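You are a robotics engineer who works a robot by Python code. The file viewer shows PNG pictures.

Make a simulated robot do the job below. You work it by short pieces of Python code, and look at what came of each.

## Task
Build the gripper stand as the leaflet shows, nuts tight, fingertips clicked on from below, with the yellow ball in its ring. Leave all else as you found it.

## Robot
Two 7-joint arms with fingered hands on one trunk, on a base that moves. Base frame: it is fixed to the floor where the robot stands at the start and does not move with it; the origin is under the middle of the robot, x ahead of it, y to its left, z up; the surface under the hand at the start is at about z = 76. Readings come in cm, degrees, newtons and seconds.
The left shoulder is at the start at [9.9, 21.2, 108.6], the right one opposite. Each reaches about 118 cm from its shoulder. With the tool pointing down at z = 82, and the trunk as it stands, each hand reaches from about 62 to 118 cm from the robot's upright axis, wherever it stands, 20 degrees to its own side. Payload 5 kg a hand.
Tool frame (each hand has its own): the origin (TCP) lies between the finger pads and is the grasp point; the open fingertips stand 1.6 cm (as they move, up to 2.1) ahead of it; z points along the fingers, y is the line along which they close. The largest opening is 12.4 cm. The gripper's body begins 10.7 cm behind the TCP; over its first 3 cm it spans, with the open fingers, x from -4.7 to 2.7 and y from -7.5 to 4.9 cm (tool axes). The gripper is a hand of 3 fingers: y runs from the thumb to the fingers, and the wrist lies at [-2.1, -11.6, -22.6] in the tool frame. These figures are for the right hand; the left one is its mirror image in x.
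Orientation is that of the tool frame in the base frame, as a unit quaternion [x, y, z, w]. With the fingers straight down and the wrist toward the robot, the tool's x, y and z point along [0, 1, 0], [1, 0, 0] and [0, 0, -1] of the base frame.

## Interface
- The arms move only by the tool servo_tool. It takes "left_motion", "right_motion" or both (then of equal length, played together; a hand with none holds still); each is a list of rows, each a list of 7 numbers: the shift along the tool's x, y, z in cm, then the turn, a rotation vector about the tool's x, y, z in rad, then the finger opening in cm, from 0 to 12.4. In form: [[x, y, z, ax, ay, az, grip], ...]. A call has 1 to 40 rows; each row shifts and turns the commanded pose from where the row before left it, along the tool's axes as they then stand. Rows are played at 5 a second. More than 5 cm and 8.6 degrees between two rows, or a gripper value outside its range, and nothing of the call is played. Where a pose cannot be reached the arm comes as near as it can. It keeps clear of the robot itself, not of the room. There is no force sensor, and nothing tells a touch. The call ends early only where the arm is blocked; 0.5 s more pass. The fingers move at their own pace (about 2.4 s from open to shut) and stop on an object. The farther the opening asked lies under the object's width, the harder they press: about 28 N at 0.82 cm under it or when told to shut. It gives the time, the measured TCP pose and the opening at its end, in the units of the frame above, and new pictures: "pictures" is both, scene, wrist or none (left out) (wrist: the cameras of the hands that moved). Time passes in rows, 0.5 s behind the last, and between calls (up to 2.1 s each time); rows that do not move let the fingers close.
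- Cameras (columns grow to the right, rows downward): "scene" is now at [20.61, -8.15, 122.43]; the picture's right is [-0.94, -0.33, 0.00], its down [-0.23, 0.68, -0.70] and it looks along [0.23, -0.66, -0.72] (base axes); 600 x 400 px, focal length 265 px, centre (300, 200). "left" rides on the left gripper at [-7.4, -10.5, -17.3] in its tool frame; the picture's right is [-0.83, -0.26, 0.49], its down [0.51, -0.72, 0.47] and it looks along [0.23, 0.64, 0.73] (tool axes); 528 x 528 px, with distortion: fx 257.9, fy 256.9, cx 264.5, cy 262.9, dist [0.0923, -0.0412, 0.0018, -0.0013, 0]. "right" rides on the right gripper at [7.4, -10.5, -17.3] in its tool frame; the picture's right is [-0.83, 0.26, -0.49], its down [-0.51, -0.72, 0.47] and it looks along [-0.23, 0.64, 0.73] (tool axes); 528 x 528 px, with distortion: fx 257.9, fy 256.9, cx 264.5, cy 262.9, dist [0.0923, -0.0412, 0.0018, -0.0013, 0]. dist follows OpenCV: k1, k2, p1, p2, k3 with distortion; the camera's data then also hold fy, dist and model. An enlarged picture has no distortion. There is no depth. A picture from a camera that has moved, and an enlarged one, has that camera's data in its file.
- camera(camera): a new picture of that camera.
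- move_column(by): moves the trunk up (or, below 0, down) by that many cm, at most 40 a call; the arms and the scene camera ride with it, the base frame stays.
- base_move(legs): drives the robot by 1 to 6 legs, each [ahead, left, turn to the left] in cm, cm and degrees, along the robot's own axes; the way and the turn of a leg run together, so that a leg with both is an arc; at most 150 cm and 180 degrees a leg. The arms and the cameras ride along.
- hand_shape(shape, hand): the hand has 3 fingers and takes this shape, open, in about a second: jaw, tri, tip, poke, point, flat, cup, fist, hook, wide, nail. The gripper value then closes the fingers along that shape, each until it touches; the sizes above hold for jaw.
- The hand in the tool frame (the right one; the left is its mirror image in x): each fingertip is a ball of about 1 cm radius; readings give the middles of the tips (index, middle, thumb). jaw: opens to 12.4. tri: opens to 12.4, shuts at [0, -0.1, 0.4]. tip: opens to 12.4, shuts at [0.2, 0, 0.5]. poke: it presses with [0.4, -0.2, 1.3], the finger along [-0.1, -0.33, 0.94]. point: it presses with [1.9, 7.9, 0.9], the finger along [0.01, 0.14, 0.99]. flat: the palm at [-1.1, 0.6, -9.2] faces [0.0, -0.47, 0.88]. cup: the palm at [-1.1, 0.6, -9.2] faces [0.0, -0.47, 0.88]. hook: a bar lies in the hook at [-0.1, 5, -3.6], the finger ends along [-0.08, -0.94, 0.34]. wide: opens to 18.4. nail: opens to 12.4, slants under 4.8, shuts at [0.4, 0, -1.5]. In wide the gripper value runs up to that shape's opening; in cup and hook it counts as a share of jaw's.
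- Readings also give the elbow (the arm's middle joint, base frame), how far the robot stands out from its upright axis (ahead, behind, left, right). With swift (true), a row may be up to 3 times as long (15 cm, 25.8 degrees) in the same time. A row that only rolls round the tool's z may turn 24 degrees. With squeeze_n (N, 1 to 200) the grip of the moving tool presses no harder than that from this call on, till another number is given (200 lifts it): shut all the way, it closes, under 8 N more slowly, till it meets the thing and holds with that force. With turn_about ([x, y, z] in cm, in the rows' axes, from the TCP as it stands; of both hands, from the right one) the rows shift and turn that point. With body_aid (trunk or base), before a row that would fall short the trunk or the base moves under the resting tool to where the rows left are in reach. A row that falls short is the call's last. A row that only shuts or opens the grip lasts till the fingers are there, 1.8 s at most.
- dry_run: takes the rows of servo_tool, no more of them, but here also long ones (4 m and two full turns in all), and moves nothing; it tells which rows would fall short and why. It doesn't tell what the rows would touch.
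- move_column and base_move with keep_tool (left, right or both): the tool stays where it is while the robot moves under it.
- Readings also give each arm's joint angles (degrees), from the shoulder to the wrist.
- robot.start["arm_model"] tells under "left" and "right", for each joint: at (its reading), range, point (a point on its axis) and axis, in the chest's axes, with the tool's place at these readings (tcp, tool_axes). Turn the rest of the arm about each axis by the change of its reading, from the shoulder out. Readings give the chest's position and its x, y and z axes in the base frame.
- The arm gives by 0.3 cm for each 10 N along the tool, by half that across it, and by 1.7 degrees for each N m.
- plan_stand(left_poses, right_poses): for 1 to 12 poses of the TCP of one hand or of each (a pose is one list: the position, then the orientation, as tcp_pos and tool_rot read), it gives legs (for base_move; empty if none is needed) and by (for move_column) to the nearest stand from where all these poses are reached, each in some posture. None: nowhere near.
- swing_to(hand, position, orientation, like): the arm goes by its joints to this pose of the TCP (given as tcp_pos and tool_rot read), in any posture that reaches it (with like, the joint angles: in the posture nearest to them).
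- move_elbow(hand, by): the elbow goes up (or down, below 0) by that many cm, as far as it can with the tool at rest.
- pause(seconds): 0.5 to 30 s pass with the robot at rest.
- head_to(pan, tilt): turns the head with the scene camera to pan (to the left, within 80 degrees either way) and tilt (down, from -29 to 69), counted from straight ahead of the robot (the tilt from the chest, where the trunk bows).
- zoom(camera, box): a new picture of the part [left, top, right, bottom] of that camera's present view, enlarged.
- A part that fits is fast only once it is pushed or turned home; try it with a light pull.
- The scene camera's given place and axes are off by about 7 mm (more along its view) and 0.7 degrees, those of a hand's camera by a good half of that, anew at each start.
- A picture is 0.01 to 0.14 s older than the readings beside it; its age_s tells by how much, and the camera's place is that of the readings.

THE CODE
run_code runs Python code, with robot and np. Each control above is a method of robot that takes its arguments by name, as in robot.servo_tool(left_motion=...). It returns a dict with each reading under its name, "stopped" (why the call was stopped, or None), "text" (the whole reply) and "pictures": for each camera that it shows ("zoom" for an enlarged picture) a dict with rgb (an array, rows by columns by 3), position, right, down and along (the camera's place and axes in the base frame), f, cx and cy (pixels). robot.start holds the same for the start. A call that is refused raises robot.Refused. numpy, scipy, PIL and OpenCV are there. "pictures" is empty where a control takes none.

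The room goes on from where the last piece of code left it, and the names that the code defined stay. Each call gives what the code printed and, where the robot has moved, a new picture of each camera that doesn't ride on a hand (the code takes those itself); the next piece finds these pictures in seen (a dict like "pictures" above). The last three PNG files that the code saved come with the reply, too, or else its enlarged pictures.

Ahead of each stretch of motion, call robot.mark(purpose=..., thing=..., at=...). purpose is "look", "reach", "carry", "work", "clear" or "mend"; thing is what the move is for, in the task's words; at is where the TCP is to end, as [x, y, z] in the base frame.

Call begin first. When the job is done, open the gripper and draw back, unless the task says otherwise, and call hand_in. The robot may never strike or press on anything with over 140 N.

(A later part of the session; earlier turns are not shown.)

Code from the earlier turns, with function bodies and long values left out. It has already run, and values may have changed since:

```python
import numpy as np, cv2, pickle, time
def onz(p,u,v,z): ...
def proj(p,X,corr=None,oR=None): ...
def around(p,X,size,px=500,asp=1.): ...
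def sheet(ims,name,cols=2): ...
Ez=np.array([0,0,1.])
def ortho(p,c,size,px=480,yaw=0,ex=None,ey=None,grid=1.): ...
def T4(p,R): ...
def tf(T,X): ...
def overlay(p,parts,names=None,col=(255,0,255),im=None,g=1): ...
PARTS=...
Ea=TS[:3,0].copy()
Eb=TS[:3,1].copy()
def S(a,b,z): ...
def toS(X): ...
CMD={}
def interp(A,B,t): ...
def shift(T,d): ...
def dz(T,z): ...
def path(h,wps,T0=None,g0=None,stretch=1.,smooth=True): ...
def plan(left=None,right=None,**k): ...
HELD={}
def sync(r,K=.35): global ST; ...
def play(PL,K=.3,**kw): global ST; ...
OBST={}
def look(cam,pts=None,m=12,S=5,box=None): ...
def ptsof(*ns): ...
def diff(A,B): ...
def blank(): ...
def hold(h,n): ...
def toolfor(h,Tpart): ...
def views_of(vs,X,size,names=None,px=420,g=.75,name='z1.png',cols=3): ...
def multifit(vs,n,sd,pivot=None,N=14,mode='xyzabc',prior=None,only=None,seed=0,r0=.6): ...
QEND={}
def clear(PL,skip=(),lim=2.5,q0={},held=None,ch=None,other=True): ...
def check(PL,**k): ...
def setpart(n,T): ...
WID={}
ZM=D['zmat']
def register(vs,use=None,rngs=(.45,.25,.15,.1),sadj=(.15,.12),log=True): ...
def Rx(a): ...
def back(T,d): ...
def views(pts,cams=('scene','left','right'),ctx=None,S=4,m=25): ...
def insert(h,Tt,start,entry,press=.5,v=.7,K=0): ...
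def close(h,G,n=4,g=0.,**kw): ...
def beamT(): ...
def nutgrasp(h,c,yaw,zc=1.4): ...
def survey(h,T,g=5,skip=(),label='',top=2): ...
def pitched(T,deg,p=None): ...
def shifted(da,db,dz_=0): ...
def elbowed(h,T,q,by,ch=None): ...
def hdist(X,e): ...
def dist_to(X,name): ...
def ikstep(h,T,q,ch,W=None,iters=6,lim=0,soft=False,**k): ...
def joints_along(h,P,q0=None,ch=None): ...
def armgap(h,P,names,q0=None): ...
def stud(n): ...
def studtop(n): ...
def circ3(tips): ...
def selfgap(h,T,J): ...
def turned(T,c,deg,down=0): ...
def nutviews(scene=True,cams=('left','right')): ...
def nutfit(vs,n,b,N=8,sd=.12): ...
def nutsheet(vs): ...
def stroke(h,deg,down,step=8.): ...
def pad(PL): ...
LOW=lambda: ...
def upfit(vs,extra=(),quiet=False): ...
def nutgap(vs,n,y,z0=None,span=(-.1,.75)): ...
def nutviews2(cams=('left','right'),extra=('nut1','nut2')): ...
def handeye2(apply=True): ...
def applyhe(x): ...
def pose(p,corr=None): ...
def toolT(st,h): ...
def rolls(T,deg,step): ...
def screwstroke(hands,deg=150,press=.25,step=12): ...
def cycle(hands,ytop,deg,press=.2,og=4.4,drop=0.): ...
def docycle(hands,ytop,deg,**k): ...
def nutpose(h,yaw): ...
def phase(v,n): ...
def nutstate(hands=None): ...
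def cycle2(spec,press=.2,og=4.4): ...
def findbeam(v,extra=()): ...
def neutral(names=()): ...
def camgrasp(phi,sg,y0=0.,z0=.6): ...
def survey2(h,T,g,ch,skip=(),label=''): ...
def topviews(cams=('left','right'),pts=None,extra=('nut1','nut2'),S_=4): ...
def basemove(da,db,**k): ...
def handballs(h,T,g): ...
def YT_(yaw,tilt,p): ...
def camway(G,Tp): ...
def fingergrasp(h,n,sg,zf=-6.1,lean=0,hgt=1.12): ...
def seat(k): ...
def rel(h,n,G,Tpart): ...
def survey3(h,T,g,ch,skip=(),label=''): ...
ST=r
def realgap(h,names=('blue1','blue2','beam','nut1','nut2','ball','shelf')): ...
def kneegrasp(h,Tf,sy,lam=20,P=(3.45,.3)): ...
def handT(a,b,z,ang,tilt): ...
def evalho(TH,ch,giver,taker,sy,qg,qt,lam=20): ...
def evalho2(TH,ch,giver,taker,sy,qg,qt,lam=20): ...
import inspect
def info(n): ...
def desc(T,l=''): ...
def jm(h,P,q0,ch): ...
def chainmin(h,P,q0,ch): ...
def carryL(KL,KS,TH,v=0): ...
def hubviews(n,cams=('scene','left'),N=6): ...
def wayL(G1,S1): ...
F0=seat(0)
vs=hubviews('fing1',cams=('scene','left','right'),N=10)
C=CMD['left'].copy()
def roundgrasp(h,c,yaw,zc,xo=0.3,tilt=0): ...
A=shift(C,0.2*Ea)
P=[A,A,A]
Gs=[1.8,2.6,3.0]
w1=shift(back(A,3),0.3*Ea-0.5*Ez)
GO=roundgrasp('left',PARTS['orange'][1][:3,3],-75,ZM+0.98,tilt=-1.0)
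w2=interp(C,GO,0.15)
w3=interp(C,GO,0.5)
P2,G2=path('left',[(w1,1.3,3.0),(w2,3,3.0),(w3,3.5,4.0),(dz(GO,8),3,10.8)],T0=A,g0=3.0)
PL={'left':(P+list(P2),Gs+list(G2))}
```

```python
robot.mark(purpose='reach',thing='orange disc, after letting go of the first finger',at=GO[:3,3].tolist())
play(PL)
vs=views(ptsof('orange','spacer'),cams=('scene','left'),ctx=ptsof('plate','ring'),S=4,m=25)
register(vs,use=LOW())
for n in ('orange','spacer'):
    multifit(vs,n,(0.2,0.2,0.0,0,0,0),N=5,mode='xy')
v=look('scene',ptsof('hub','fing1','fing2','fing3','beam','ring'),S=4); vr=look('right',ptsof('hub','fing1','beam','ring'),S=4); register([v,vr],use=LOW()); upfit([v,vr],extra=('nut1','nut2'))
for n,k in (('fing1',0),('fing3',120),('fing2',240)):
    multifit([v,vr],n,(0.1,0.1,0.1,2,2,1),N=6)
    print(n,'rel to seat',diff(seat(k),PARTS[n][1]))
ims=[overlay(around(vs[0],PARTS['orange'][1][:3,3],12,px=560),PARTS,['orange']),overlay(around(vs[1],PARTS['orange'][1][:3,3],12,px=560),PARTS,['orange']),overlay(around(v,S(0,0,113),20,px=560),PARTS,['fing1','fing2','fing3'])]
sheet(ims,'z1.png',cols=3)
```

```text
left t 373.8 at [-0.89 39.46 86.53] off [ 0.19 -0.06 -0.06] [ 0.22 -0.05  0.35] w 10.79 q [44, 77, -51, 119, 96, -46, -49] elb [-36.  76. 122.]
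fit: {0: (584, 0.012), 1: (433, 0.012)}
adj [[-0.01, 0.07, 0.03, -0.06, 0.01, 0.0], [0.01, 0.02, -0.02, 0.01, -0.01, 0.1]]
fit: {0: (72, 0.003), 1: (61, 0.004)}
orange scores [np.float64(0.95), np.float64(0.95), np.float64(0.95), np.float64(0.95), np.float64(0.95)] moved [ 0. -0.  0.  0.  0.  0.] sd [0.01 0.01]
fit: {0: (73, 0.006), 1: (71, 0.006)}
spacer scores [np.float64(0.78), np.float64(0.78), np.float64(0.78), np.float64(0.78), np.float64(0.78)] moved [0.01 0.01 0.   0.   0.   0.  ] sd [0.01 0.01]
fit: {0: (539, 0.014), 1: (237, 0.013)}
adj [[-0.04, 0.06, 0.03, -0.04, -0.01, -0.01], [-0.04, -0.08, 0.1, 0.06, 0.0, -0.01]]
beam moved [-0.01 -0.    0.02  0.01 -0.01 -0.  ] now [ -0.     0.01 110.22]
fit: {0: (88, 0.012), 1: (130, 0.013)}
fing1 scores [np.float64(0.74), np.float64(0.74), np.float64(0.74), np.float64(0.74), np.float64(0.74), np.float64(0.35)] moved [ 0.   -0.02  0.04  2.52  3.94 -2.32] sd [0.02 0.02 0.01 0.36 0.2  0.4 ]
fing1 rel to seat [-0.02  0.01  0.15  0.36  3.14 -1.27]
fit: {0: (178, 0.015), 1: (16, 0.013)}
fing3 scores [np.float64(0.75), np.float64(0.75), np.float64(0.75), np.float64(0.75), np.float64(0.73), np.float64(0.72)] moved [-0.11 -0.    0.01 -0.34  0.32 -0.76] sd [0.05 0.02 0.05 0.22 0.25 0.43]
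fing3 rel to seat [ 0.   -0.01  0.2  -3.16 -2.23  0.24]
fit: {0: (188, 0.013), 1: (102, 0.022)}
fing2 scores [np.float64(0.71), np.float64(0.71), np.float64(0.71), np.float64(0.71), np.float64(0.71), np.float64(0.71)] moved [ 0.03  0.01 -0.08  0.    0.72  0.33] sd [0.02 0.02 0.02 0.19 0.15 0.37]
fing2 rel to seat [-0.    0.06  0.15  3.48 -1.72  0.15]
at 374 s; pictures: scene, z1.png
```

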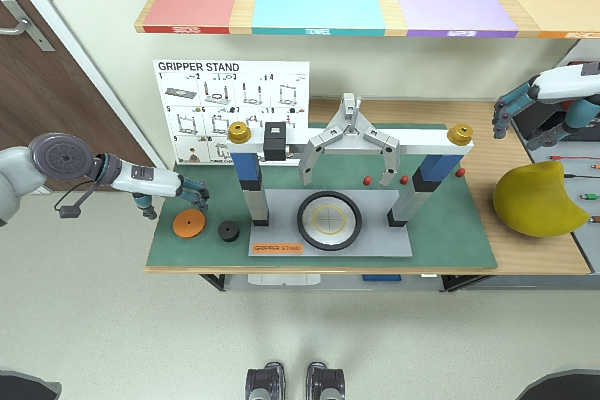

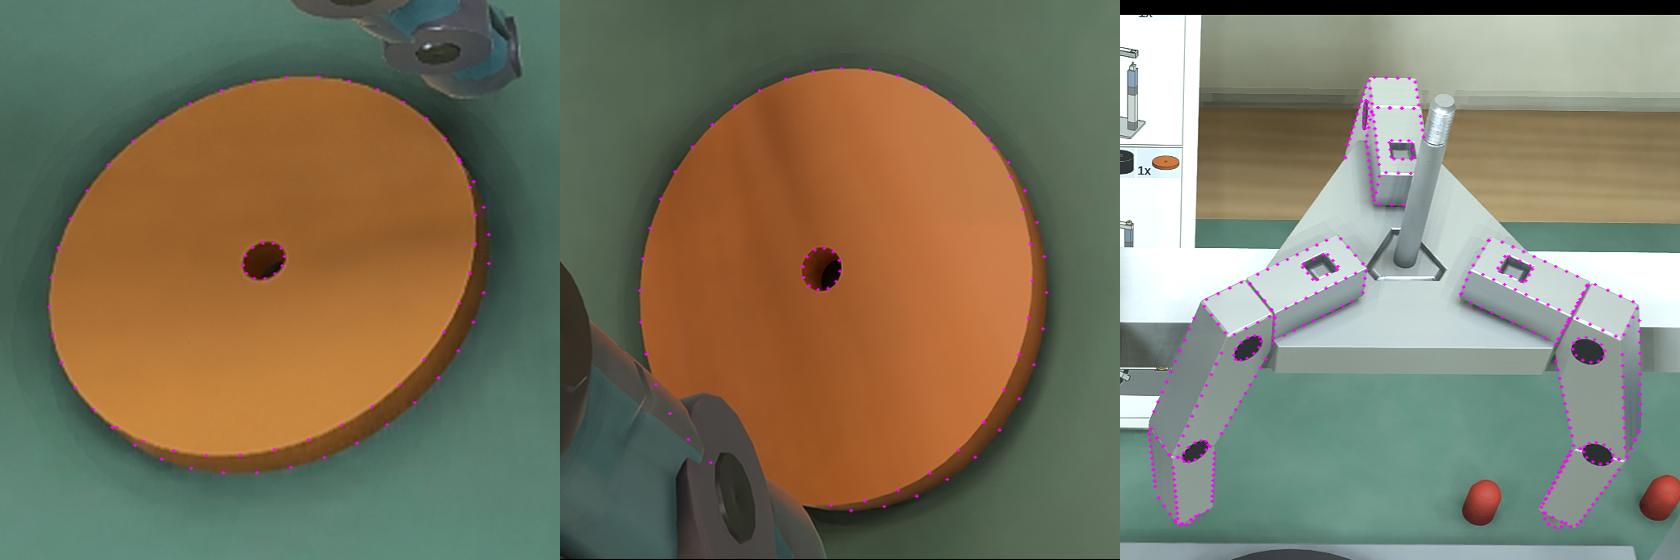

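```python
GO=roundgrasp('left',PARTS['orange'][1][:3,3],-75,ZM+0.85,tilt=-1.0)
PL=plan(left=[(dz(GO,3),2.5,10.5),(dz(GO,0.8),1.2,10.3),(GO,0.5,10.2)])
clear(PL)
play(PL)
print(ST['left_fingertips'],(tf(toolT(ST,'left'),np.array(ST['left_fingertips']))[:,2]-ZM).round(2))
close('left',GO,n=4)
print((tf(toolT(ST,'left'),np.array(ST['left_fingertips']))[:,2]-ZM).round(2))
hold('left','orange'); WID['left']=8.6
robot.mark(purpose='carry',thing='orange disc onto the rod',at=S(0,0,122.6).tolist())
play(plan(left=[(dz(GO,1.2),0.7,None),(dz(GO,4),1.5,None)]))
vs=views(ptsof('orange'),cams=('scene','left'),ctx=ptsof('plate','ring'),S=4,m=25)
register(vs,use=LOW())
multifit(vs,'orange',(0.3,0.3,0.3,4,4,0),N=10,mode='xyzab')
hold('left','orange'); print(HELD,ST['left_fingertips'])
views_of(vs,PARTS['orange'][1][:3,3],13,names=['orange'],px=600,cols=2)
```

```text
left 8 rows; q [40, 72, -54, 112, 94, -42, -55] elb [-36.  75. 118.] min margin 26@0 err 0.0 
    near: {'spacer': (1.8, 5, 1), 'orange': (0.5, 5, 0), 'table': (-0.4, 7, 0)}
left t 375.6 at [-1.01 39.49 78.61] off [ 0.07 -0.03  0.15] [0.08 0.03 0.35] w 10.23 q [41, 73, -55, 113, 94, -42, -54] elb [-36.  75. 118.]
[[-0.79, 6.16, 0.54], [1.58, 6.19, 0.56], [0.04, -6.2, 0.39]] [0.98 0.96 0.93]
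left t 377.2 at [-1.13 39.57 78.66] off [-0.05  0.05  0.2 ] [ 0.33 -0.03 -0.34] w 7.94 q [41, 72, -55, 113, 94, -43, -55] elb [-36.  75. 118.]
[[-0.8, 4.88, 0.54], [1.6, 4.84, 0.57], [-0.08, -5.05, 0.39]]
[0.98 0.96 1.02]
left t 378.9 at [-0.99 39.52 82.51] off [0.08 0.01 0.05] [ 0.11 -0.09 -0.22] w 2.27 q [42, 75, -54, 116, 95, -44, -53] elb [-36.  76. 120.]
fit: {0: (510, 0.015), 1: (368, 0.017)}
adj [[0.0, 0.08, 0.03, -0.05, 0.01, -0.01], [0.06, -0.13, -0.02, 0.07, -0.01, 0.07]]
fit: {0: (12, 0.037), 1: (14, 0.015)}
orange scores [np.float64(0.13), np.float64(0.13), np.float64(0.12), np.float64(0.12), np.float64(0.11), np.float64(0.1)] moved [-0.12 -0.01 -0.24 -1.54 -3.14  0.07] sd [0.06 0.05 0.07 1.79 1.83]
{'left': ('orange', array([[ 1.  ,  0.01, -0.05,  0.18],
       [ 0.01, -1.  , -0.02, -0.16],
       [-0.05,  0.02, -1.  ,  1.51],
       [ 0.  ,  0.  ,  0.  ,  1.  ]]))} [[-0.88, 2.07, 0.6], [1.5, 2.57, 0.48], [0.03, -1.9, 0.34]]
at 380 s; pictures: scene, z1.png
```

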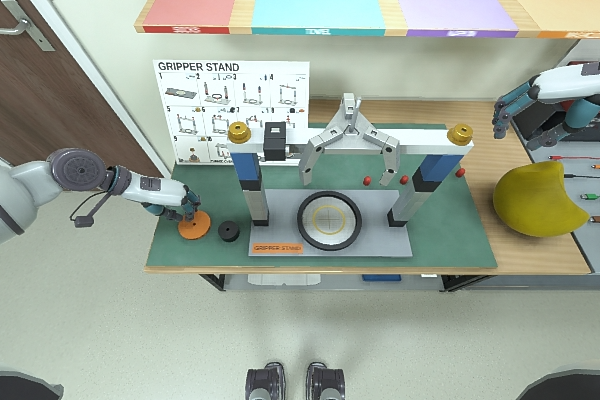

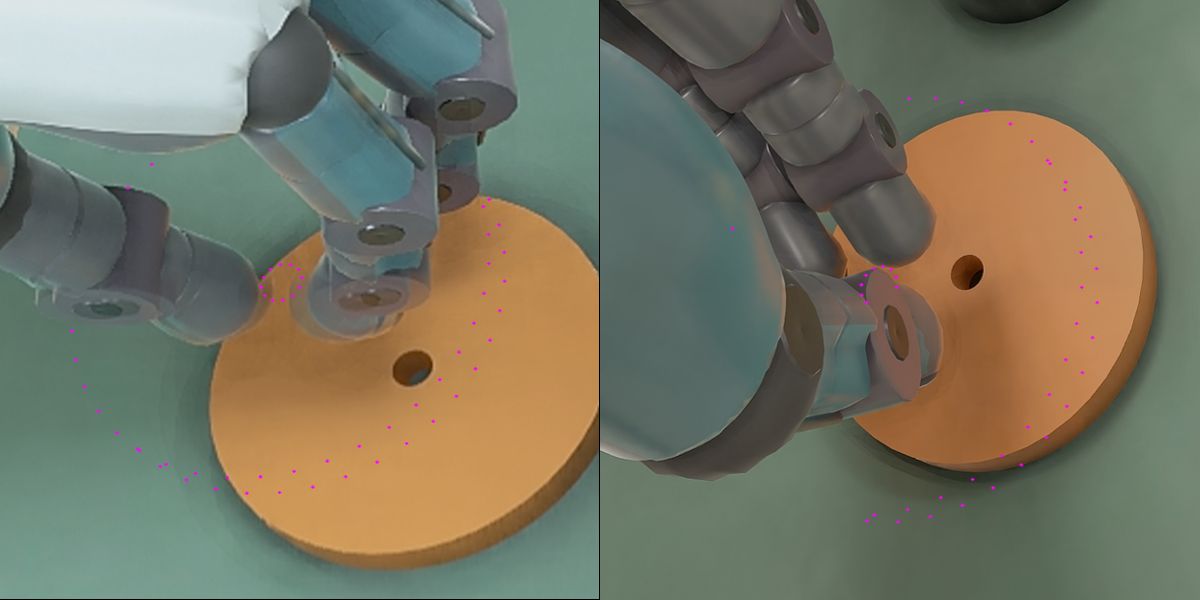

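```python
HELD.pop('left',None)
setpart('orange',T4(S(-0.8,38.2,ZM),np.eye(3)))
multifit(vs,'orange',(0.8,0.8,0.0,0,0,0),N=14,mode='xy')
print(toS(PARTS['orange'][1][:3,3]))
r=robot.pause(seconds=0.5) if False else None
c=PARTS['orange'][1][:3,3]
ims=[overlay(around(v_,c,13,px=600),PARTS,['orange']) for v_ in vs]
sheet(ims,'z1.png')
print(OBST['table'])
```

```text
fit: {0: (66, 0.012), 1: (57, 0.014)}
orange scores [np.float64(0.89), np.float64(0.89), np.float64(0.89), np.float64(0.89), np.float64(0.89), np.float64(0.25)] moved [-0.45 -0.06  0.    0.    0.    0.  ] sd [0.01 0.01]
[-1.25 38.14 77.2 ]
[[  0.     0.    -1.    70.  ]
 [  0.     0.    -1.    70.  ]
 [ -0.25  -0.97  -0.   -46.37]
 [ -0.25  -0.97  -0.   -46.37]
 [ -0.97   0.25   0.    24.08]
 [ -0.97   0.25   0.    24.08]
 [  0.97  -0.25  -0.   -87.08]
 [  0.97  -0.25  -0.   -87.08]
 [  0.25   0.97   0.   -73.63]
 [  0.25   0.97   0.   -73.63]
 [  0.     0.     1.   -77.28]
 [  0.     0.     1.   -77.28]]
at 380 s; pictures: z1.png
```

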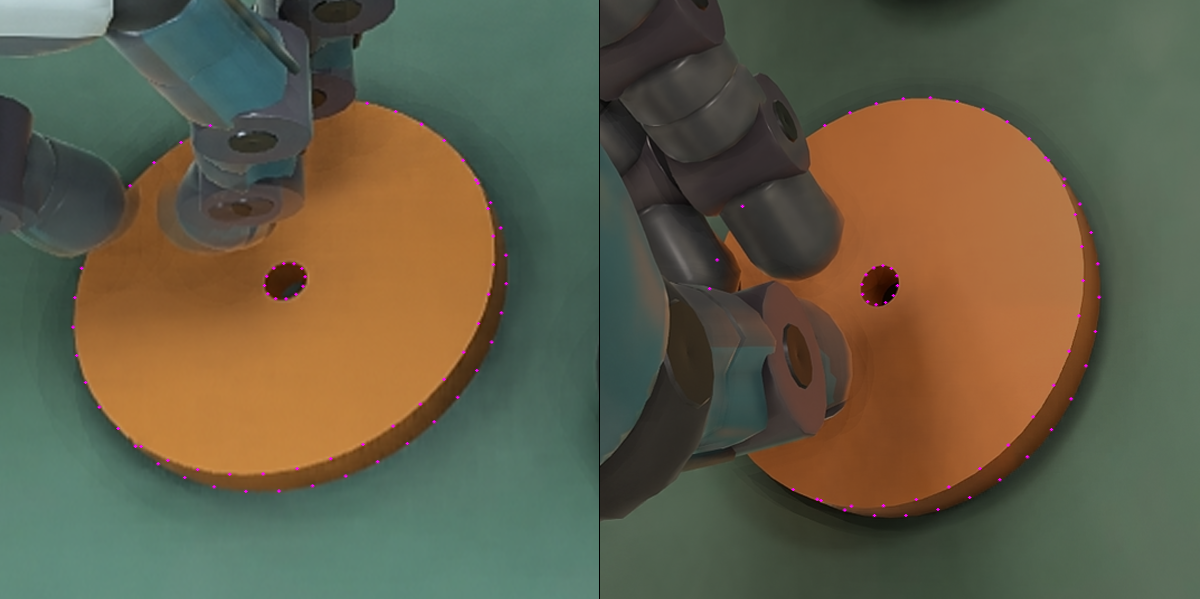

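```python
GO=roundgrasp('left',PARTS['orange'][1][:3,3],-55,ZM+0.70,xo=0.3,tilt=-1.0)
C=CMD['left'].copy()
P=[interp(C,dz(GO,3),t) for t in (0.15,0.35,0.55,0.75,0.9,1,1)]; Gs=[4,6,8,9.5,10.2,10.2,10.2]
P2,G2=path('left',[(dz(GO,0.9),1.1,10.2),(GO,0.45,10.2)],T0=P[-1],g0=10.2)
PL={'left':(P+list(P2),Gs+list(G2))}
clear(PL)
robot.mark(purpose='mend',thing='orange disc, gripped anew after it slid out',at=GO[:3,3].tolist())
play(PL,K=0)
th=lambda h:(tf(toolT(ST,h),np.array(ST[h+'_fingertips']))[:,2]-ZM).round(2)
print(ST['left_fingertips'],th('left'))
close('left',GO,n=5,squeeze_n=5)
print(th('left'))
c=PARTS['orange'][1][:3,3]
vs=views(ptsof('orange'),cams=('scene','left'),ctx=ptsof('plate','ring'),S=5,m=25)
register(vs,use=LOW())
multifit(vs,'orange',(0.2,0.2,0.1,2,2,0),N=6,mode='xyzab')
print(toS(PARTS['orange'][1][:3,3]),tf(np.linalg.inv(PARTS['orange'][1]),tf(toolT(ST,'left'),np.array(ST['left_fingertips']))).round(2))
sheet([overlay(around(v_,c,14,px=800),PARTS,['orange']) for v_ in vs],'z1.png')
```

```text
left 13 rows; q [37, 74, -56, 119, 70, -32, -18] elb [-37.  75. 118.] min margin 22@6 err 0.0 
    near: {'orange': (0.5, 8, 0), 'table': (-0.5, 12, 0), 'spacer': (2.4, 9, 1)}
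left t 382.6 at [-1.37 38.06 78.67] off [0.06 0.19 0.36] [ 0.24  0.18 -0.28] w 10.13 q [37, 74, -55, 119, 70, -32, -18] elb [-37.  76. 119.]
[[-0.86, 5.37, 0.55], [1.53, 5.85, 0.49], [-0.01, -6.0, 0.43]] [0.99 1.06 0.97]
left t 384.1 at [-1.36 38.07 78.65] off [0.07 0.19 0.34] [ 0.45  0.28 -0.28] w 9.24 q [37, 74, -55, 119, 70, -33, -18] elb [-37.  75. 119.]
[[-0.81, 5.31, 0.49], [1.42, 5.51, 0.43], [-0.01, -5.81, 0.47]]
[1.01 1.07 0.94]
fit: {0: (570, 0.014), 1: (423, 0.015)}
adj [[-0.0, 0.12, 0.01, -0.08, 0.0, -0.04], [0.03, 0.01, 0.06, 0.09, -0.0, 0.06]]
fit: {0: (61, 0.005), 1: (47, 0.005)}
orange scores [np.float64(0.93), np.float64(0.93), np.float64(0.93), np.float64(0.93), np.float64(0.93), np.float64(0.93)] moved [-0.02  0.01  0.   -0.    0.19  0.  ] sd [0.02 0.01 0.03 0.47 0.51]
[-1.27 38.15 77.2 ] [[ 0.97 -5.32  1.02]
 [ 3.13 -4.73  1.08]
 [-2.13  5.39  0.93]]
at 384 s; pictures: scene, z1.png
```

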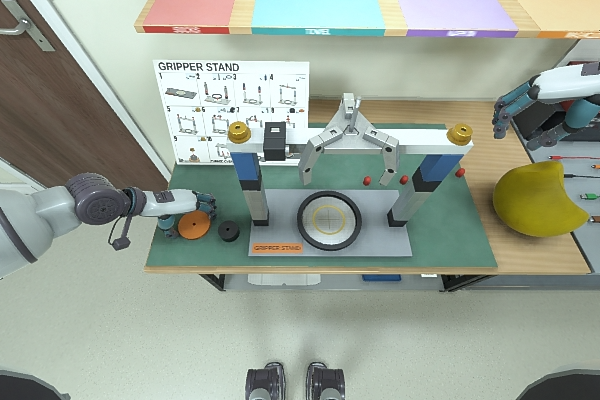

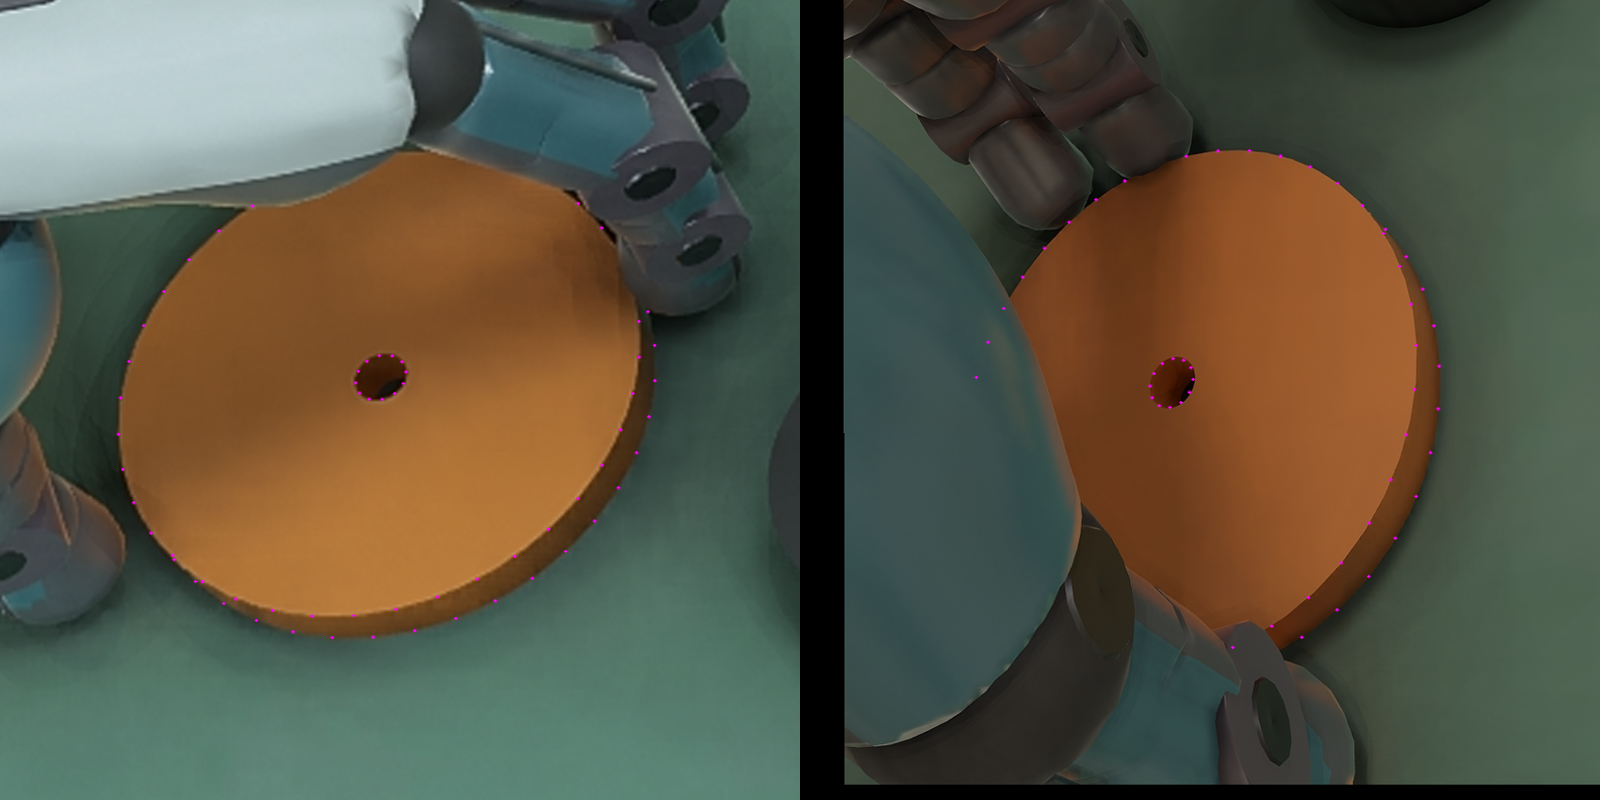

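```python
A=dz(GO,0.27)
play({'left':([dz(GO,0.15),A,A,A,A,A],[0]*6)},K=0)
print(ST['left_fingertips'],th('left'))
vs=views(ptsof('orange'),cams=('scene','left'),ctx=ptsof('plate','ring'),S=5,m=25)
register(vs,use=LOW())
multifit(vs,'orange',(0.2,0.2,0.1,2,2,0),N=6,mode='xyzab')
tp=tf(np.linalg.inv(PARTS['orange'][1]),tf(toolT(ST,'left'),np.array(ST['left_fingertips'])))
print(toS(PARTS['orange'][1][:3,3]),np.hypot(tp[:,0],tp[:,1]).round(2),tp[:,2].round(2))
sheet([overlay(around(v_,c,14,px=800),PARTS,['orange']) for v_ in vs],'z1.png')
```

```text
left t 385.8 at [-1.45 37.97 78.74] off [-0.02  0.09  0.16] [ 0.29  0.08 -0.28] w 8.19 q [37, 74, -55, 119, 70, -32, -18] elb [-37.  76. 119.]
[[-0.75, 5.03, 0.51], [1.49, 4.99, 0.45], [-0.02, -5.14, 0.38]] [1.1  1.16 1.1 ]
fit: {0: (565, 0.017), 1: (432, 0.018)}
adj [[0.01, 0.15, -0.01, -0.1, 0.0, -0.05], [0.03, -0.05, -0.0, 0.03, 0.0, 0.04]]
fit: {0: (55, 0.007), 1: (46, 0.009)}
orange scores [np.float64(0.93), np.float64(0.93), np.float64(0.93), np.float64(0.93), np.float64(0.93), np.float64(0.93)] moved [-0.06  0.07 -0.02 -0.1  -0.09 -0.  ] sd [0.03 0.01 0.03 0.5  0.52]
[-1.33 38.22 77.18] [5.27 5.28 5.01] [1.11 1.18 1.12]
at 386 s; pictures: scene, z1.png
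```

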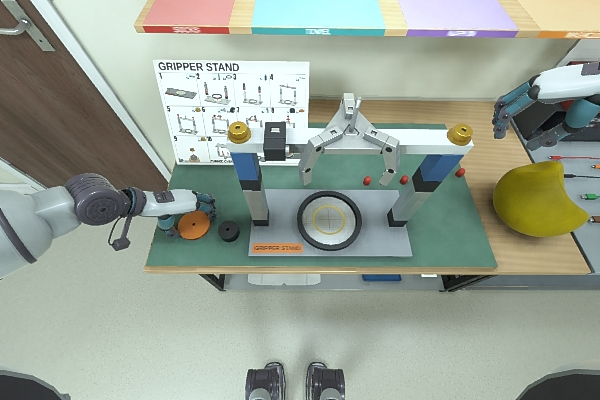

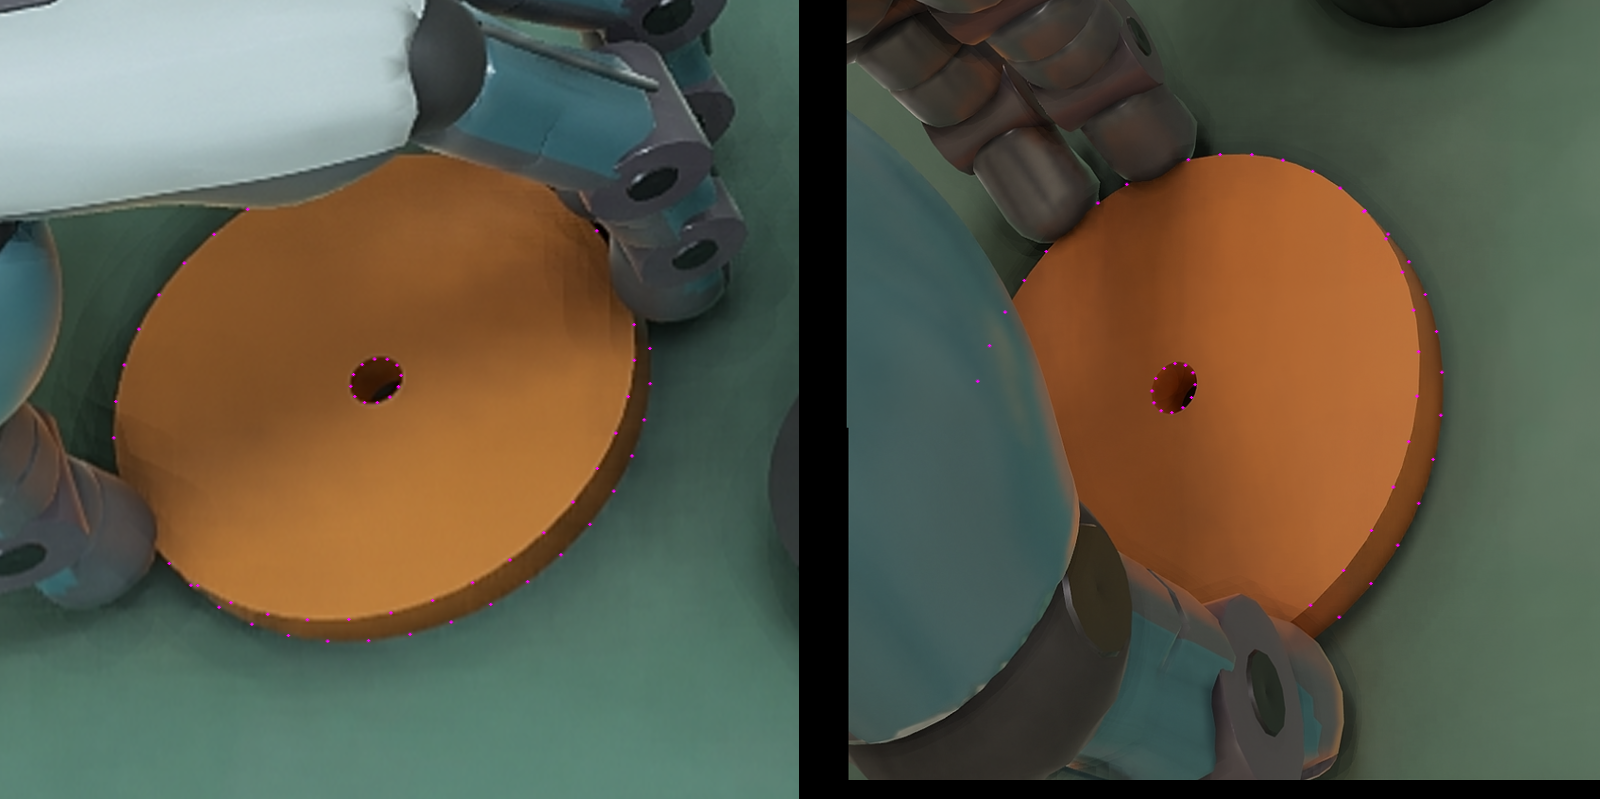

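```python
hold('left','orange')
play({'left':([dz(A,0.5),dz(A,1.1),dz(A,1.8)],[0]*3)},K=0)
print(ST['left_fingertips'],th('left'))
vs=views(ptsof('orange'),cams=('scene','left'),ctx=ptsof('plate','ring'),S=5,m=25)
register(vs,use=LOW())
multifit(vs,'orange',(0.3,0.3,0.5,4,4,0),N=12,mode='xyzab')
tp=tf(np.linalg.inv(PARTS['orange'][1]),tf(toolT(ST,'left'),np.array(ST['left_fingertips'])))
print(toS(PARTS['orange'][1][:3,3]),np.hypot(tp[:,0],tp[:,1]).round(2),tp[:,2].round(2))
sheet([overlay(around(v_,c,14,px=800),PARTS,['orange']) for v_ in vs],'z1.png')
```

```text
left t 386.9 at [-1.21 37.95 80.46] off [0.22 0.07 0.08] [ 0.03 -0.17 -0.28] w 6.65 q [38, 76, -54, 121, 71, -33, -18] elb [-37.  76. 119.]
[[-0.87, 4.24, 0.55], [1.6, 4.43, 0.51], [0.04, -4.29, 0.42]] [2.79 2.84 2.77]
fit: {0: (510, 0.014), 1: (412, 0.016)}
adj [[-0.0, 0.09, 0.02, -0.06, 0.01, -0.02], [-0.15, -0.0, 0.06, -0.0, 0.03, 0.05]]
fit: {0: (60, 0.005), 1: (41, 0.012)}
orange scores [np.float64(0.83), np.float64(0.82), np.float64(0.41), np.float64(0.32), np.float64(0.31), np.float64(0.28)] moved [ 0.06 -0.07 -1.8  -0.03 -0.39  0.01] sd [0.03 0.02 0.04 0.61 0.51]
[-1.27 38.16 77.19] [4.56 4.9  4.06] [2.78 2.83 2.8 ]
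at 389 s; pictures: scene, z1.png
```

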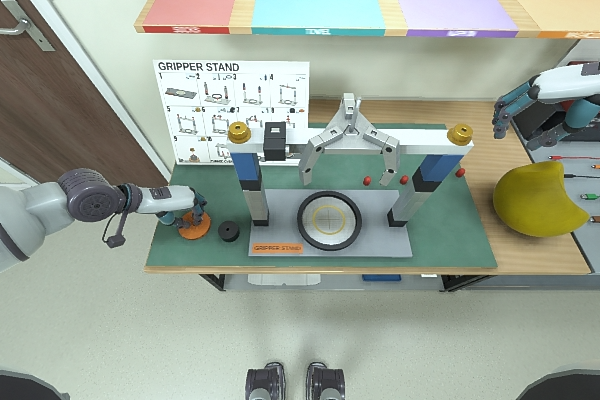

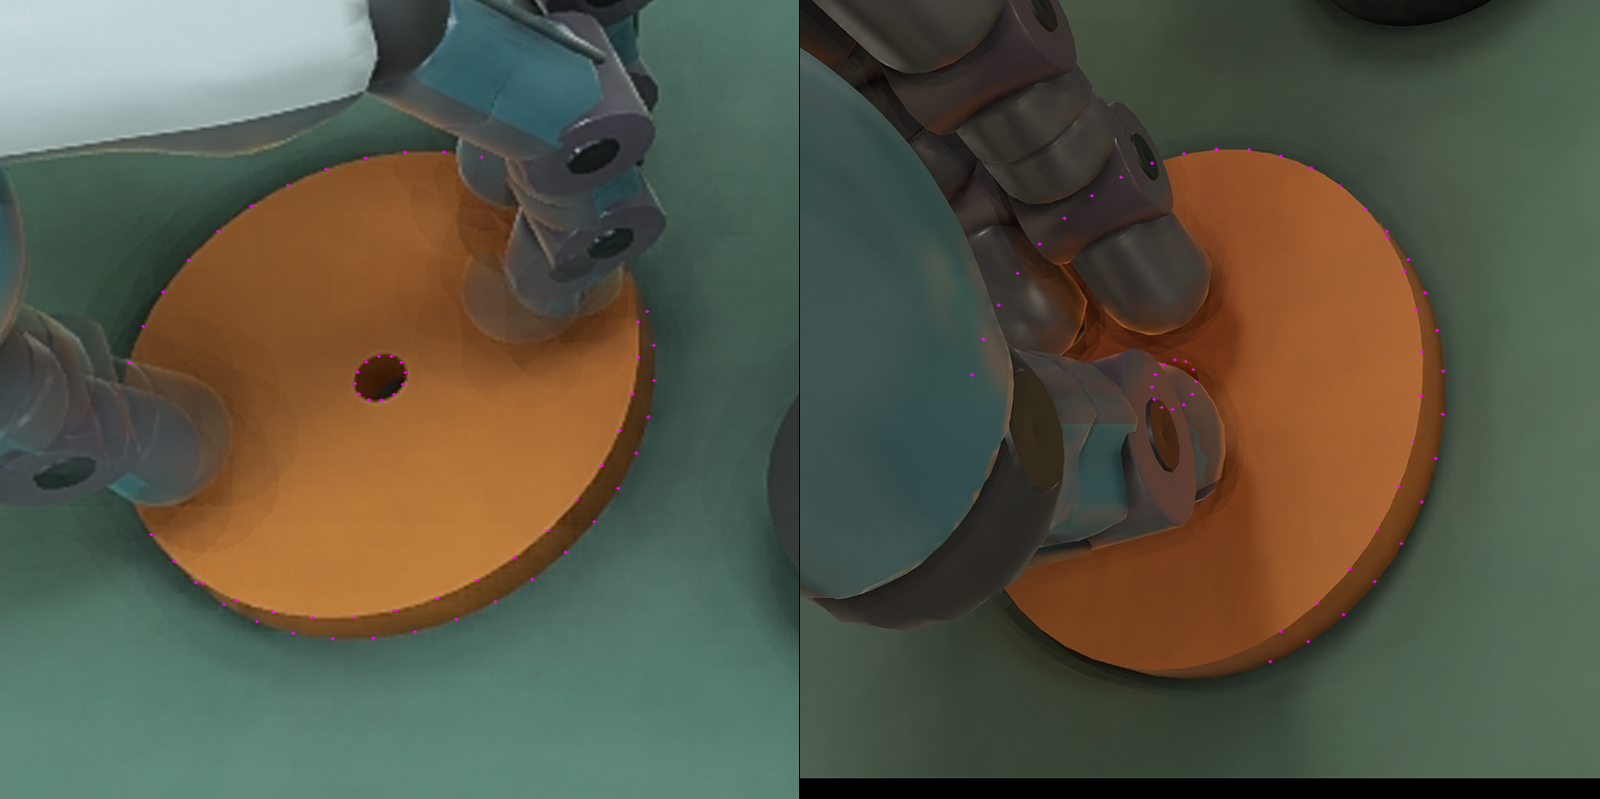

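```python
HELD.pop('left',None)
setpart('orange',T4(np.r_[PARTS['orange'][1][:2,3],ZM],np.eye(3)))
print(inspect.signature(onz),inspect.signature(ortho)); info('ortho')
v=look('scene',np.array([S(-17,55,74),S(5,55,78),S(-17,25,74),S(5,25,78)]),m=5,S=6)
v2=look('scene',ptsof('plate','ring'),S=4); register([v2],use=LOW())
v['adj']=v2['adj']
im=around(v,S(-10,44,77),22,px=1000)
o=np.ascontiguousarray(im['rgb'])
import cv2
for a_ in range(-16,1,2):
    for b_ in range(38,55,2):
        u=proj(im,np.array([S(a_,b_,ZM)]))[0]
        cv2.circle(o,(int(round(u[0])),int(round(u[1]))),2,(255,0,255),-1)
        if a_==-16: cv2.putText(o,str(b_),(int(u[0])-10,int(u[1])+20),0,0.5,(255,0,0),1)
        if b_==54: cv2.putText(o,str(a_),(int(u[0])-35,int(u[1])),0,0.5,(255,0,0),1)
sheet([o],'z1.png',cols=1)
```

```text
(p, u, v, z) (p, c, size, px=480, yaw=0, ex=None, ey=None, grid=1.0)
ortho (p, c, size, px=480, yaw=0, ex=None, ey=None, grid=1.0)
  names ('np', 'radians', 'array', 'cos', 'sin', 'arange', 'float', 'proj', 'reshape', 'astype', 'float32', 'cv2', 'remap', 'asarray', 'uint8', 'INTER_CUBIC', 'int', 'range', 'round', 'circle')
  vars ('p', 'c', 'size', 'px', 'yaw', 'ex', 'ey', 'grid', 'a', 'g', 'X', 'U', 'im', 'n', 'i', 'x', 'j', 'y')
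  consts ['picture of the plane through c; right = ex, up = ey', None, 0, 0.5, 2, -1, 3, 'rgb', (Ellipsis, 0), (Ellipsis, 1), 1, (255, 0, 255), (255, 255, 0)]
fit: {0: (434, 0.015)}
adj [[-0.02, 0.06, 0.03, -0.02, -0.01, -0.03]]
at 389 s; pictures: z1.png
```

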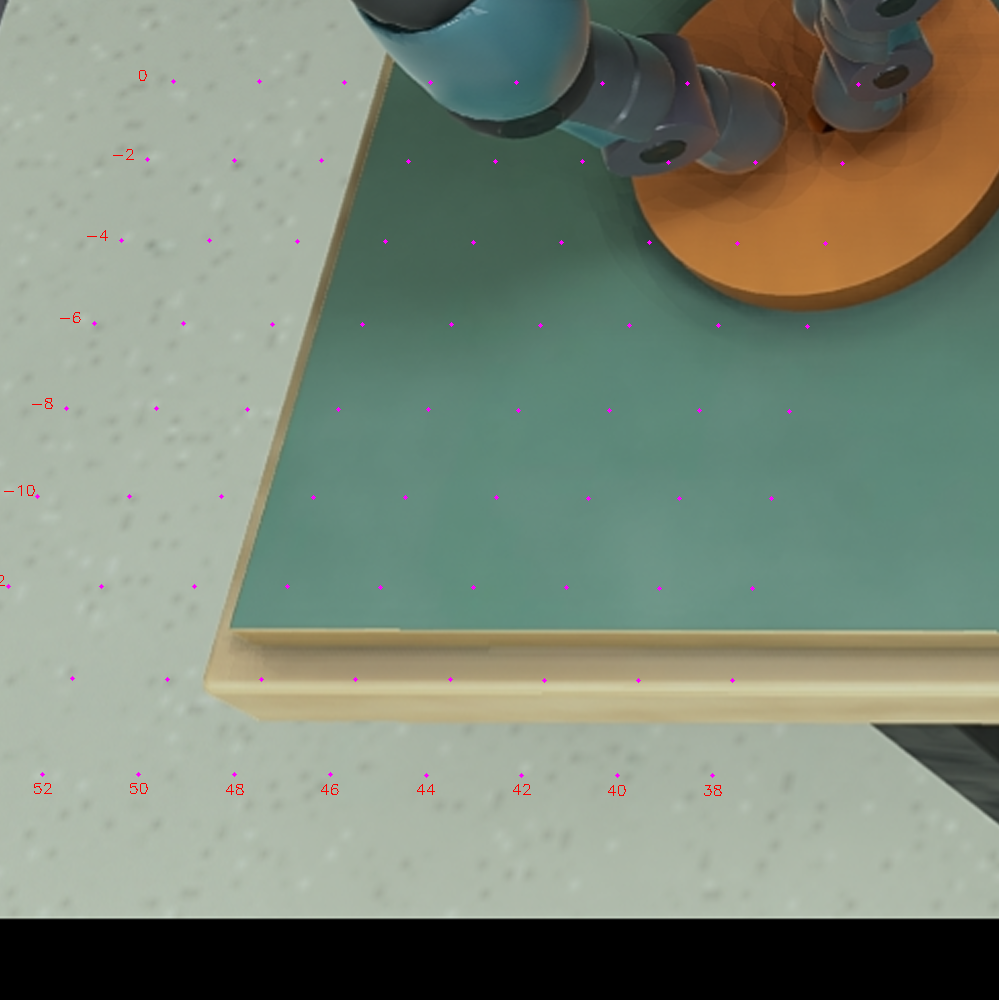

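```python
cn=toS(onz(im,231,628.5,ZM)); e1=toS(onz(im,990,632,ZM)); e2=toS(onz(im,392,66,ZM)); print(cn,e1,e2)
c0=PARTS['orange'][1][:3,3].copy(); c1=S(cn[0]+2.1,cn[1]-1.9,ZM)
C=CMD['left'].copy()
Ga=roundgrasp('left',c0,-5,ZM+1.02,xo=0.35,tilt=-1.0); Gb=roundgrasp('left',c1,48,ZM+1.02,xo=0.35,tilt=-1.0)
P=[interp(C,dz(Ga,2.2),t) for t in np.arange(1,8)/7]; Gs=[2,4,6,8,9.5,10.2,10.2]
P2,G2=path('left',[(dz(Ga,0.8),0.9,10.2),(Ga,0.45,10.2)],T0=P[-1],g0=10.2)
PLa={'left':(P+list(P2),Gs+list(G2))}
check(PLa); q=QEND['left']
P3,G3_=path('left',[(Gb,1.3,None)],T0=Ga,g0=0)
clear({'left':(P3,G3_)},q0={'left':q},skip=('orange',)); q=QEND['left']
print(np.array([toS(x) for x in tf(Gb,np.array([[-0.8,5,0.5],[1.55,5,0.5],[0,-5.15,0.4]]))]).round(2))
GR=roundgrasp('left',S(0,0,0),-60,122.6,xo=0.35,tilt=-1.0)
m1=interp(Gb,GR,0.1); m1[:3,3]=Gb[:3,3]+5*Ez+2*Ea-1*Eb
m2=interp(Gb,GR,0.6); m2[:3,3]=S(-4,38,108)
m3=interp(Gb,GR,0.95); m3[:3,3]=S(-1,24,123)
P4,G4=path('left',[(m1,2,None),(m2,3,None),(m3,3,None),(GR,3,None)],T0=Gb,g0=0)
WID['left']=8.4
clear({'left':(P4,G4)},q0={'left':q},held={'left':('orange',np.linalg.inv(Ga)@PARTS['orange'][1])},skip=('orange',),lim=4)
blank()
```

```text
[-12.92  48.95  77.2 ] [-12.95  32.7   77.2 ] [ 0.41 49.   77.2 ]
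13 rows; every row is in reach
left 13 rows; q [19, 67, -41, 129, 14, -56, 61] elb [-41.  73. 112.] min margin 13@6 err 0.0 
    near: {'orange': (0.5, 8, 0), 'table': (-0.2, 12, 0)}
left 13 rows; q [2, 65, -29, 136, 3, -90, 105] elb [-47.  73. 111.] min margin 8@12 err 0.0 
    near: {'table': (-0.2, 0, 0)}
[[ -6.53  50.08  78.23]
 [ -8.28  51.65  78.23]
 [-13.93  43.08  78.15]]
left 29 rows; q [-52, 144, 87, 129, 85, -56, 40] elb [ -6.  55. 147.] min margin 0@5 err 6.2 
    near: {'table': (0.3, 0, 0), 'table/held': (0.4, 0, 9), 'nut1': (3.4, 16, 0), 'nut1/held': (3.4, 17, 9), 'blue2': (3.9, 17, 0), 'beam': (1.0, 25, 0), 'beam/held': (1.1, 25, 9)}
at 389 s; pictures: scene
```

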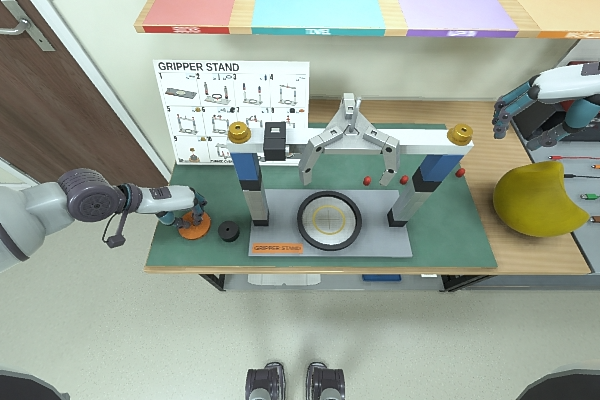

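```python
c1=S(cn[0]+1.95,cn[1]-1.85,ZM); Gb=roundgrasp('left',c1,48,ZM+1.02,xo=0.35,tilt=-1.0)
for da,db in [(-11,-4),(-14,-6),(-12,-12)]:
    ch=shifted(da,db); d=da*Ea+db*Eb; print('==',da,db)
    q=joints_along('left',[shift(CMD['left'],-d*t) for t in np.linspace(0,1,8)])[-1][0]
    clear(PLa,q0={'left':q},ch=ch,other=False); q=QEND['left']
    P3,G3_=path('left',[(Gb,1.3,None)],T0=Ga,g0=0)
    clear({'left':(P3,G3_)},q0={'left':q},ch=ch,other=False,skip=('orange',)); q=QEND['left']
    m1=interp(Gb,GR,0.08); m1[:3,3]=Gb[:3,3]+4*Ez+2*Ea-1*Eb
    m2=interp(Gb,GR,0.7); m2[:3,3]=S(0,39,104)
    m3=interp(Gb,GR,0.97); m3[:3,3]=S(0,25,123)
    P4,G4=path('left',[(m1,2,None),(m2,3,None),(m3,3,None),(dz(GR,1.0),3,None)],T0=Gb,g0=0)
    clear({'left':(P4,G4)},q0={'left':q},ch=ch,other=False,held={'left':('orange',np.linalg.inv(Ga)@PARTS['orange'][1])},skip=('orange',),lim=4)
    survey3('right',nutgrasp('right',PARTS['nut3'][1][:3,3],30),3,ch,label='nut3',skip=('nut3',))
blank()
```

```text
== -11 -4
left 13 rows; q [33, 63, -43, 116, 27, -52, 50] elb [-47.  68. 111.] min margin 26@6 err 0.0 
    near: {'orange': (0.5, 8, 0), 'table': (-0.2, 12, 0)}
left 13 rows; q [17, 64, -32, 125, 12, -85, 98] elb [-53.  68. 110.] min margin 19@12 err 0.0 
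    near: {'table': (-0.2, 0, 0)}
left 30 rows; q [88, 27, -48, 116, 74, -91, 17] elb [-13.  46. 120.] min margin 14@6 err 0.0 
    near: {'table': (0.2, 0, 0), 'table/held': (0.3, 0, 9), 'nut1': (3.4, 17, 0), 'nut1/held': (3.7, 18, 9), 'beam': (1.7, 26, 0), 'beam/held': (1.7, 26, 9)}
   right nut3 [((8.0, 'ball', 5), 29, 6, [-20.0, -47.0, 125.0], [97, 45, -118, 58, 132, -24, -41])]
== -14 -6
left 13 rows; q [37, 63, -45, 111, 31, -50, 46] elb [-48.  66. 111.] min margin 31@6 err 0.0 
    near: {'orange': (0.5, 8, 0), 'table': (-0.2, 12, 0)}
left 13 rows; q [21, 64, -33, 121, 14, -83, 96] elb [-54.  66. 110.] min margin 23@12 err 0.0 
    near: {'table': (-0.2, 0, 0)}
left 30 rows; q [88, 29, -48, 112, 75, -89, 12] elb [-17.  45. 121.] min margin 19@6 err 0.0 
    near: {'table': (0.2, 0, 0), 'table/held': (0.3, 0, 9), 'nut1': (3.4, 17, 0), 'nut1/held': (3.7, 18, 9), 'beam': (1.7, 26, 0), 'beam/held': (1.7, 26, 9)}
   right nut3 [((8.0, 'ball', 5), 27, 6, [-21.0, -46.0, 124.0], [97, 40, -118, 51, 136, -26, -44])]
== -12 -12
left 13 rows; q [35, 71, -47, 110, 34, -42, 46] elb [-49.  63. 116.] min margin 32@6 err 0.0 
    near: {'orange': (0.5, 8, 0), 'table': (-0.2, 12, 0)}
left 13 rows; q [20, 75, -37, 119, 18, -73, 102] elb [-53.  64. 118.] min margin 25@12 err 0.0 
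    near: {'table': (-0.2, 0, 0)}
left 30 rows; q [85, 35, -44, 117, 79, -90, 10] elb [-18.  44. 120.] min margin 20@5 err 0.0 
    near: {'table': (0.2, 0, 0), 'table/held': (0.3, 0, 9), 'nut1': (3.4, 17, 0), 'nut1/held': (3.7, 18, 9), 'beam': (1.7, 26, 0), 'beam/held': (1.7, 26, 9)}
   right nut3 [((7.8, 'ball', 5), 25, 7, [-18.0, -52.0, 126.0], [100, 40, -122, 62, 123, -20, -27])]
at 389 s; pictures: none, as the robot has not moved
```

```python
robot.mark(purpose='mend',thing='orange disc: room for sliding it to the corner',at=CMD['left'][:3,3].tolist())
Ck=CMD['left'].copy()
basemove(-12,-9,keep_tool='left')
print(diff(Ck,CMD['left']),diff(Ck,toolT(ST,'left')),ST['left_joint angles'])
r=robot.head_to(pan=8,tilt=54); sync(r)
vs=views(ptsof('orange'),cams=('scene','left'),ctx=ptsof('plate','ring'),S=4,m=25)
register(vs,use=LOW())
multifit(vs,'orange',(0.2,0.2,0.0,0,0,0),N=5,mode='xy')
blank()
```

```text
base None [-60.63   0.18   0.  ] 0.2339882929223993 [array([-1.31, 37.91, 80.32]), array([ -7.41, -43.62, 108.06])]
[ 0.12  0.04 -0.06 -0.02 -0.07 -0.28] [ 0.12  0.04 -0.06 -0.02 -0.07 -0.28] [45.5, 69.4, -51.4, 100.0, 93.7, -41.8, -43.1]
fit: {0: (529, 0.015), 1: (453, 0.015)}
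adj [[-0.01, 0.03, 0.04, -0.02, 0.01, 0.01], [-0.01, 0.05, -0.02, 0.04, -0.02, 0.07]]
fit: {0: (51, 0.003), 1: (40, 0.003)}
orange scores [np.float64(0.95), np.float64(0.95), np.float64(0.95), np.float64(0.95), np.float64(0.95)] moved [-0.01 -0.    0.    0.    0.    0.  ] sd [0.01 0.01]
at 394 s; pictures: scene
```

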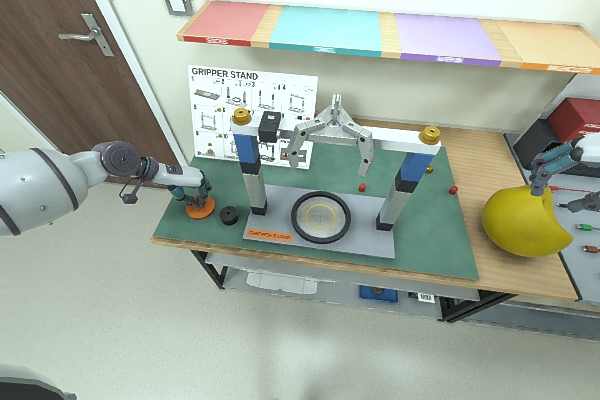

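```python
c0=PARTS['orange'][1][:3,3].copy(); C=CMD['left'].copy()
Ga=roundgrasp('left',c0,-5,ZM+1.05,xo=0.35,tilt=-1.0); Gb=roundgrasp('left',c1,48,ZM+1.08,xo=0.35,tilt=-1.0)
P=[interp(C,dz(Ga,2.0),t) for t in np.arange(1,9)/8]; Gs=[2,4,6,8,9.5,10.2,10.2,10.2]
P2,G2=path('left',[(dz(Ga,0.8),0.9,10.2),(Ga,0.45,10.2)],T0=P[-1],g0=10.2)
PLa={'left':(P+list(P2),Gs+list(G2))}
clear(PLa)
robot.mark(purpose='mend',thing='orange disc, slid to the corner of the mat for a deeper grip',at=Gb[:3,3].tolist())
play(PLa,K=0,squeeze_n=8)
print(ST['left_fingertips'],th('left'))
close('left',Ga,n=3,squeeze_n=8)
hold('left','orange')
Gm=interp(Ga,Gb,0.72)
play(plan(left=[(Gm,1.3,None)]),K=0)
print(ST['left_fingertips'],th('left'))
def discstate(N=8,mode='xyzab',px=700):
    vs=views(ptsof('orange'),cams=('scene','left'),ctx=ptsof('plate','ring'),S=4,m=25)
    register(vs,use=LOW())
    multifit(vs,'orange',(0.3,0.3,0.3,3,3,0),N=N,mode=mode)
    tp=tf(np.linalg.inv(PARTS['orange'][1]),tf(toolT(ST,'left'),np.array(ST['left_fingertips'])))
    print(toS(PARTS['orange'][1][:3,3]),np.hypot(tp[:,0],tp[:,1]).round(2),tp[:,2].round(2),'in tool',tf(np.linalg.inv(CMD['left']),PARTS['orange'][1][:3,3]).round(2))
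    sheet([overlay(around(v_,PARTS['orange'][1][:3,3],15,px=px),PARTS,['orange']) for v_ in vs],'z1.png')
    return vs
vs=discstate()
```

```text
left 14 rows; q [34, 68, -45, 112, 31, -45, 47] elb [-48.  65. 114.] min margin 30@7 err 0.0 
    near: {'orange': (0.5, 9, 0), 'table': (-0.2, 13, 0)}
left t 396.7 at [-1.3  37.75 78.71] off [-0.11 -0.05  0.05] [-0.17  0.16 -0.1 ] w 10.35 q [34, 68, -44, 112, 32, -46, 47] elb [-48.  64. 114.]
[[-0.9, 5.98, 0.48], [1.55, 6.08, 0.46], [-0.01, -6.31, 0.36]] [1.13 1.14 1.06]
left t 398.6 at [-1.3  37.73 78.7 ] off [-0.1  -0.06  0.04] [-0.08  0.09 -0.1 ] w 7.93 q [34, 68, -44, 112, 32, -46, 47] elb [-48.  64. 114.]
[[-0.9, 4.58, 0.5], [1.56, 4.71, 0.34], [0.08, -5.21, 0.44]]
left t 401.1 at [-7.97 44.21 78.87] off [ 0.02 -0.18  0.18] [-0.2  -0.16  0.08] w 8.02 q [20, 70, -35, 120, 16, -69, 88] elb [-53.  65. 115.]
[[-0.91, 4.49, 0.55], [1.58, 4.57, 0.53], [0.08, -5.21, 0.44]] [1.21 1.22 1.14]
fit: {0: (478, 0.015), 1: (28, 0.003)}
adj [[0.0, 0.01, 0.03, -0.02, 0.01, 0.01], [-0.08, 0.09, -0.06, 0.02, 0.02, 0.0]]
fit: {0: (39, 0.01), 1: (41, 0.013)}
orange scores [np.float64(0.86), np.float64(0.86), np.float64(0.86), np.float64(0.86), np.float64(0.86), np.float64(0.85)] moved [-0.01 -0.07 -0.05 -0.27  0.01 -0.  ] sd [0.06 0.05 0.1  0.7  0.69]
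[-8.29 44.54 77.17] [4.78 4.79 5.14] [1.25 1.27 1.16] in tool [ 0.3  -0.19  1.52]
at 401 s; pictures: scene, z1.png
```

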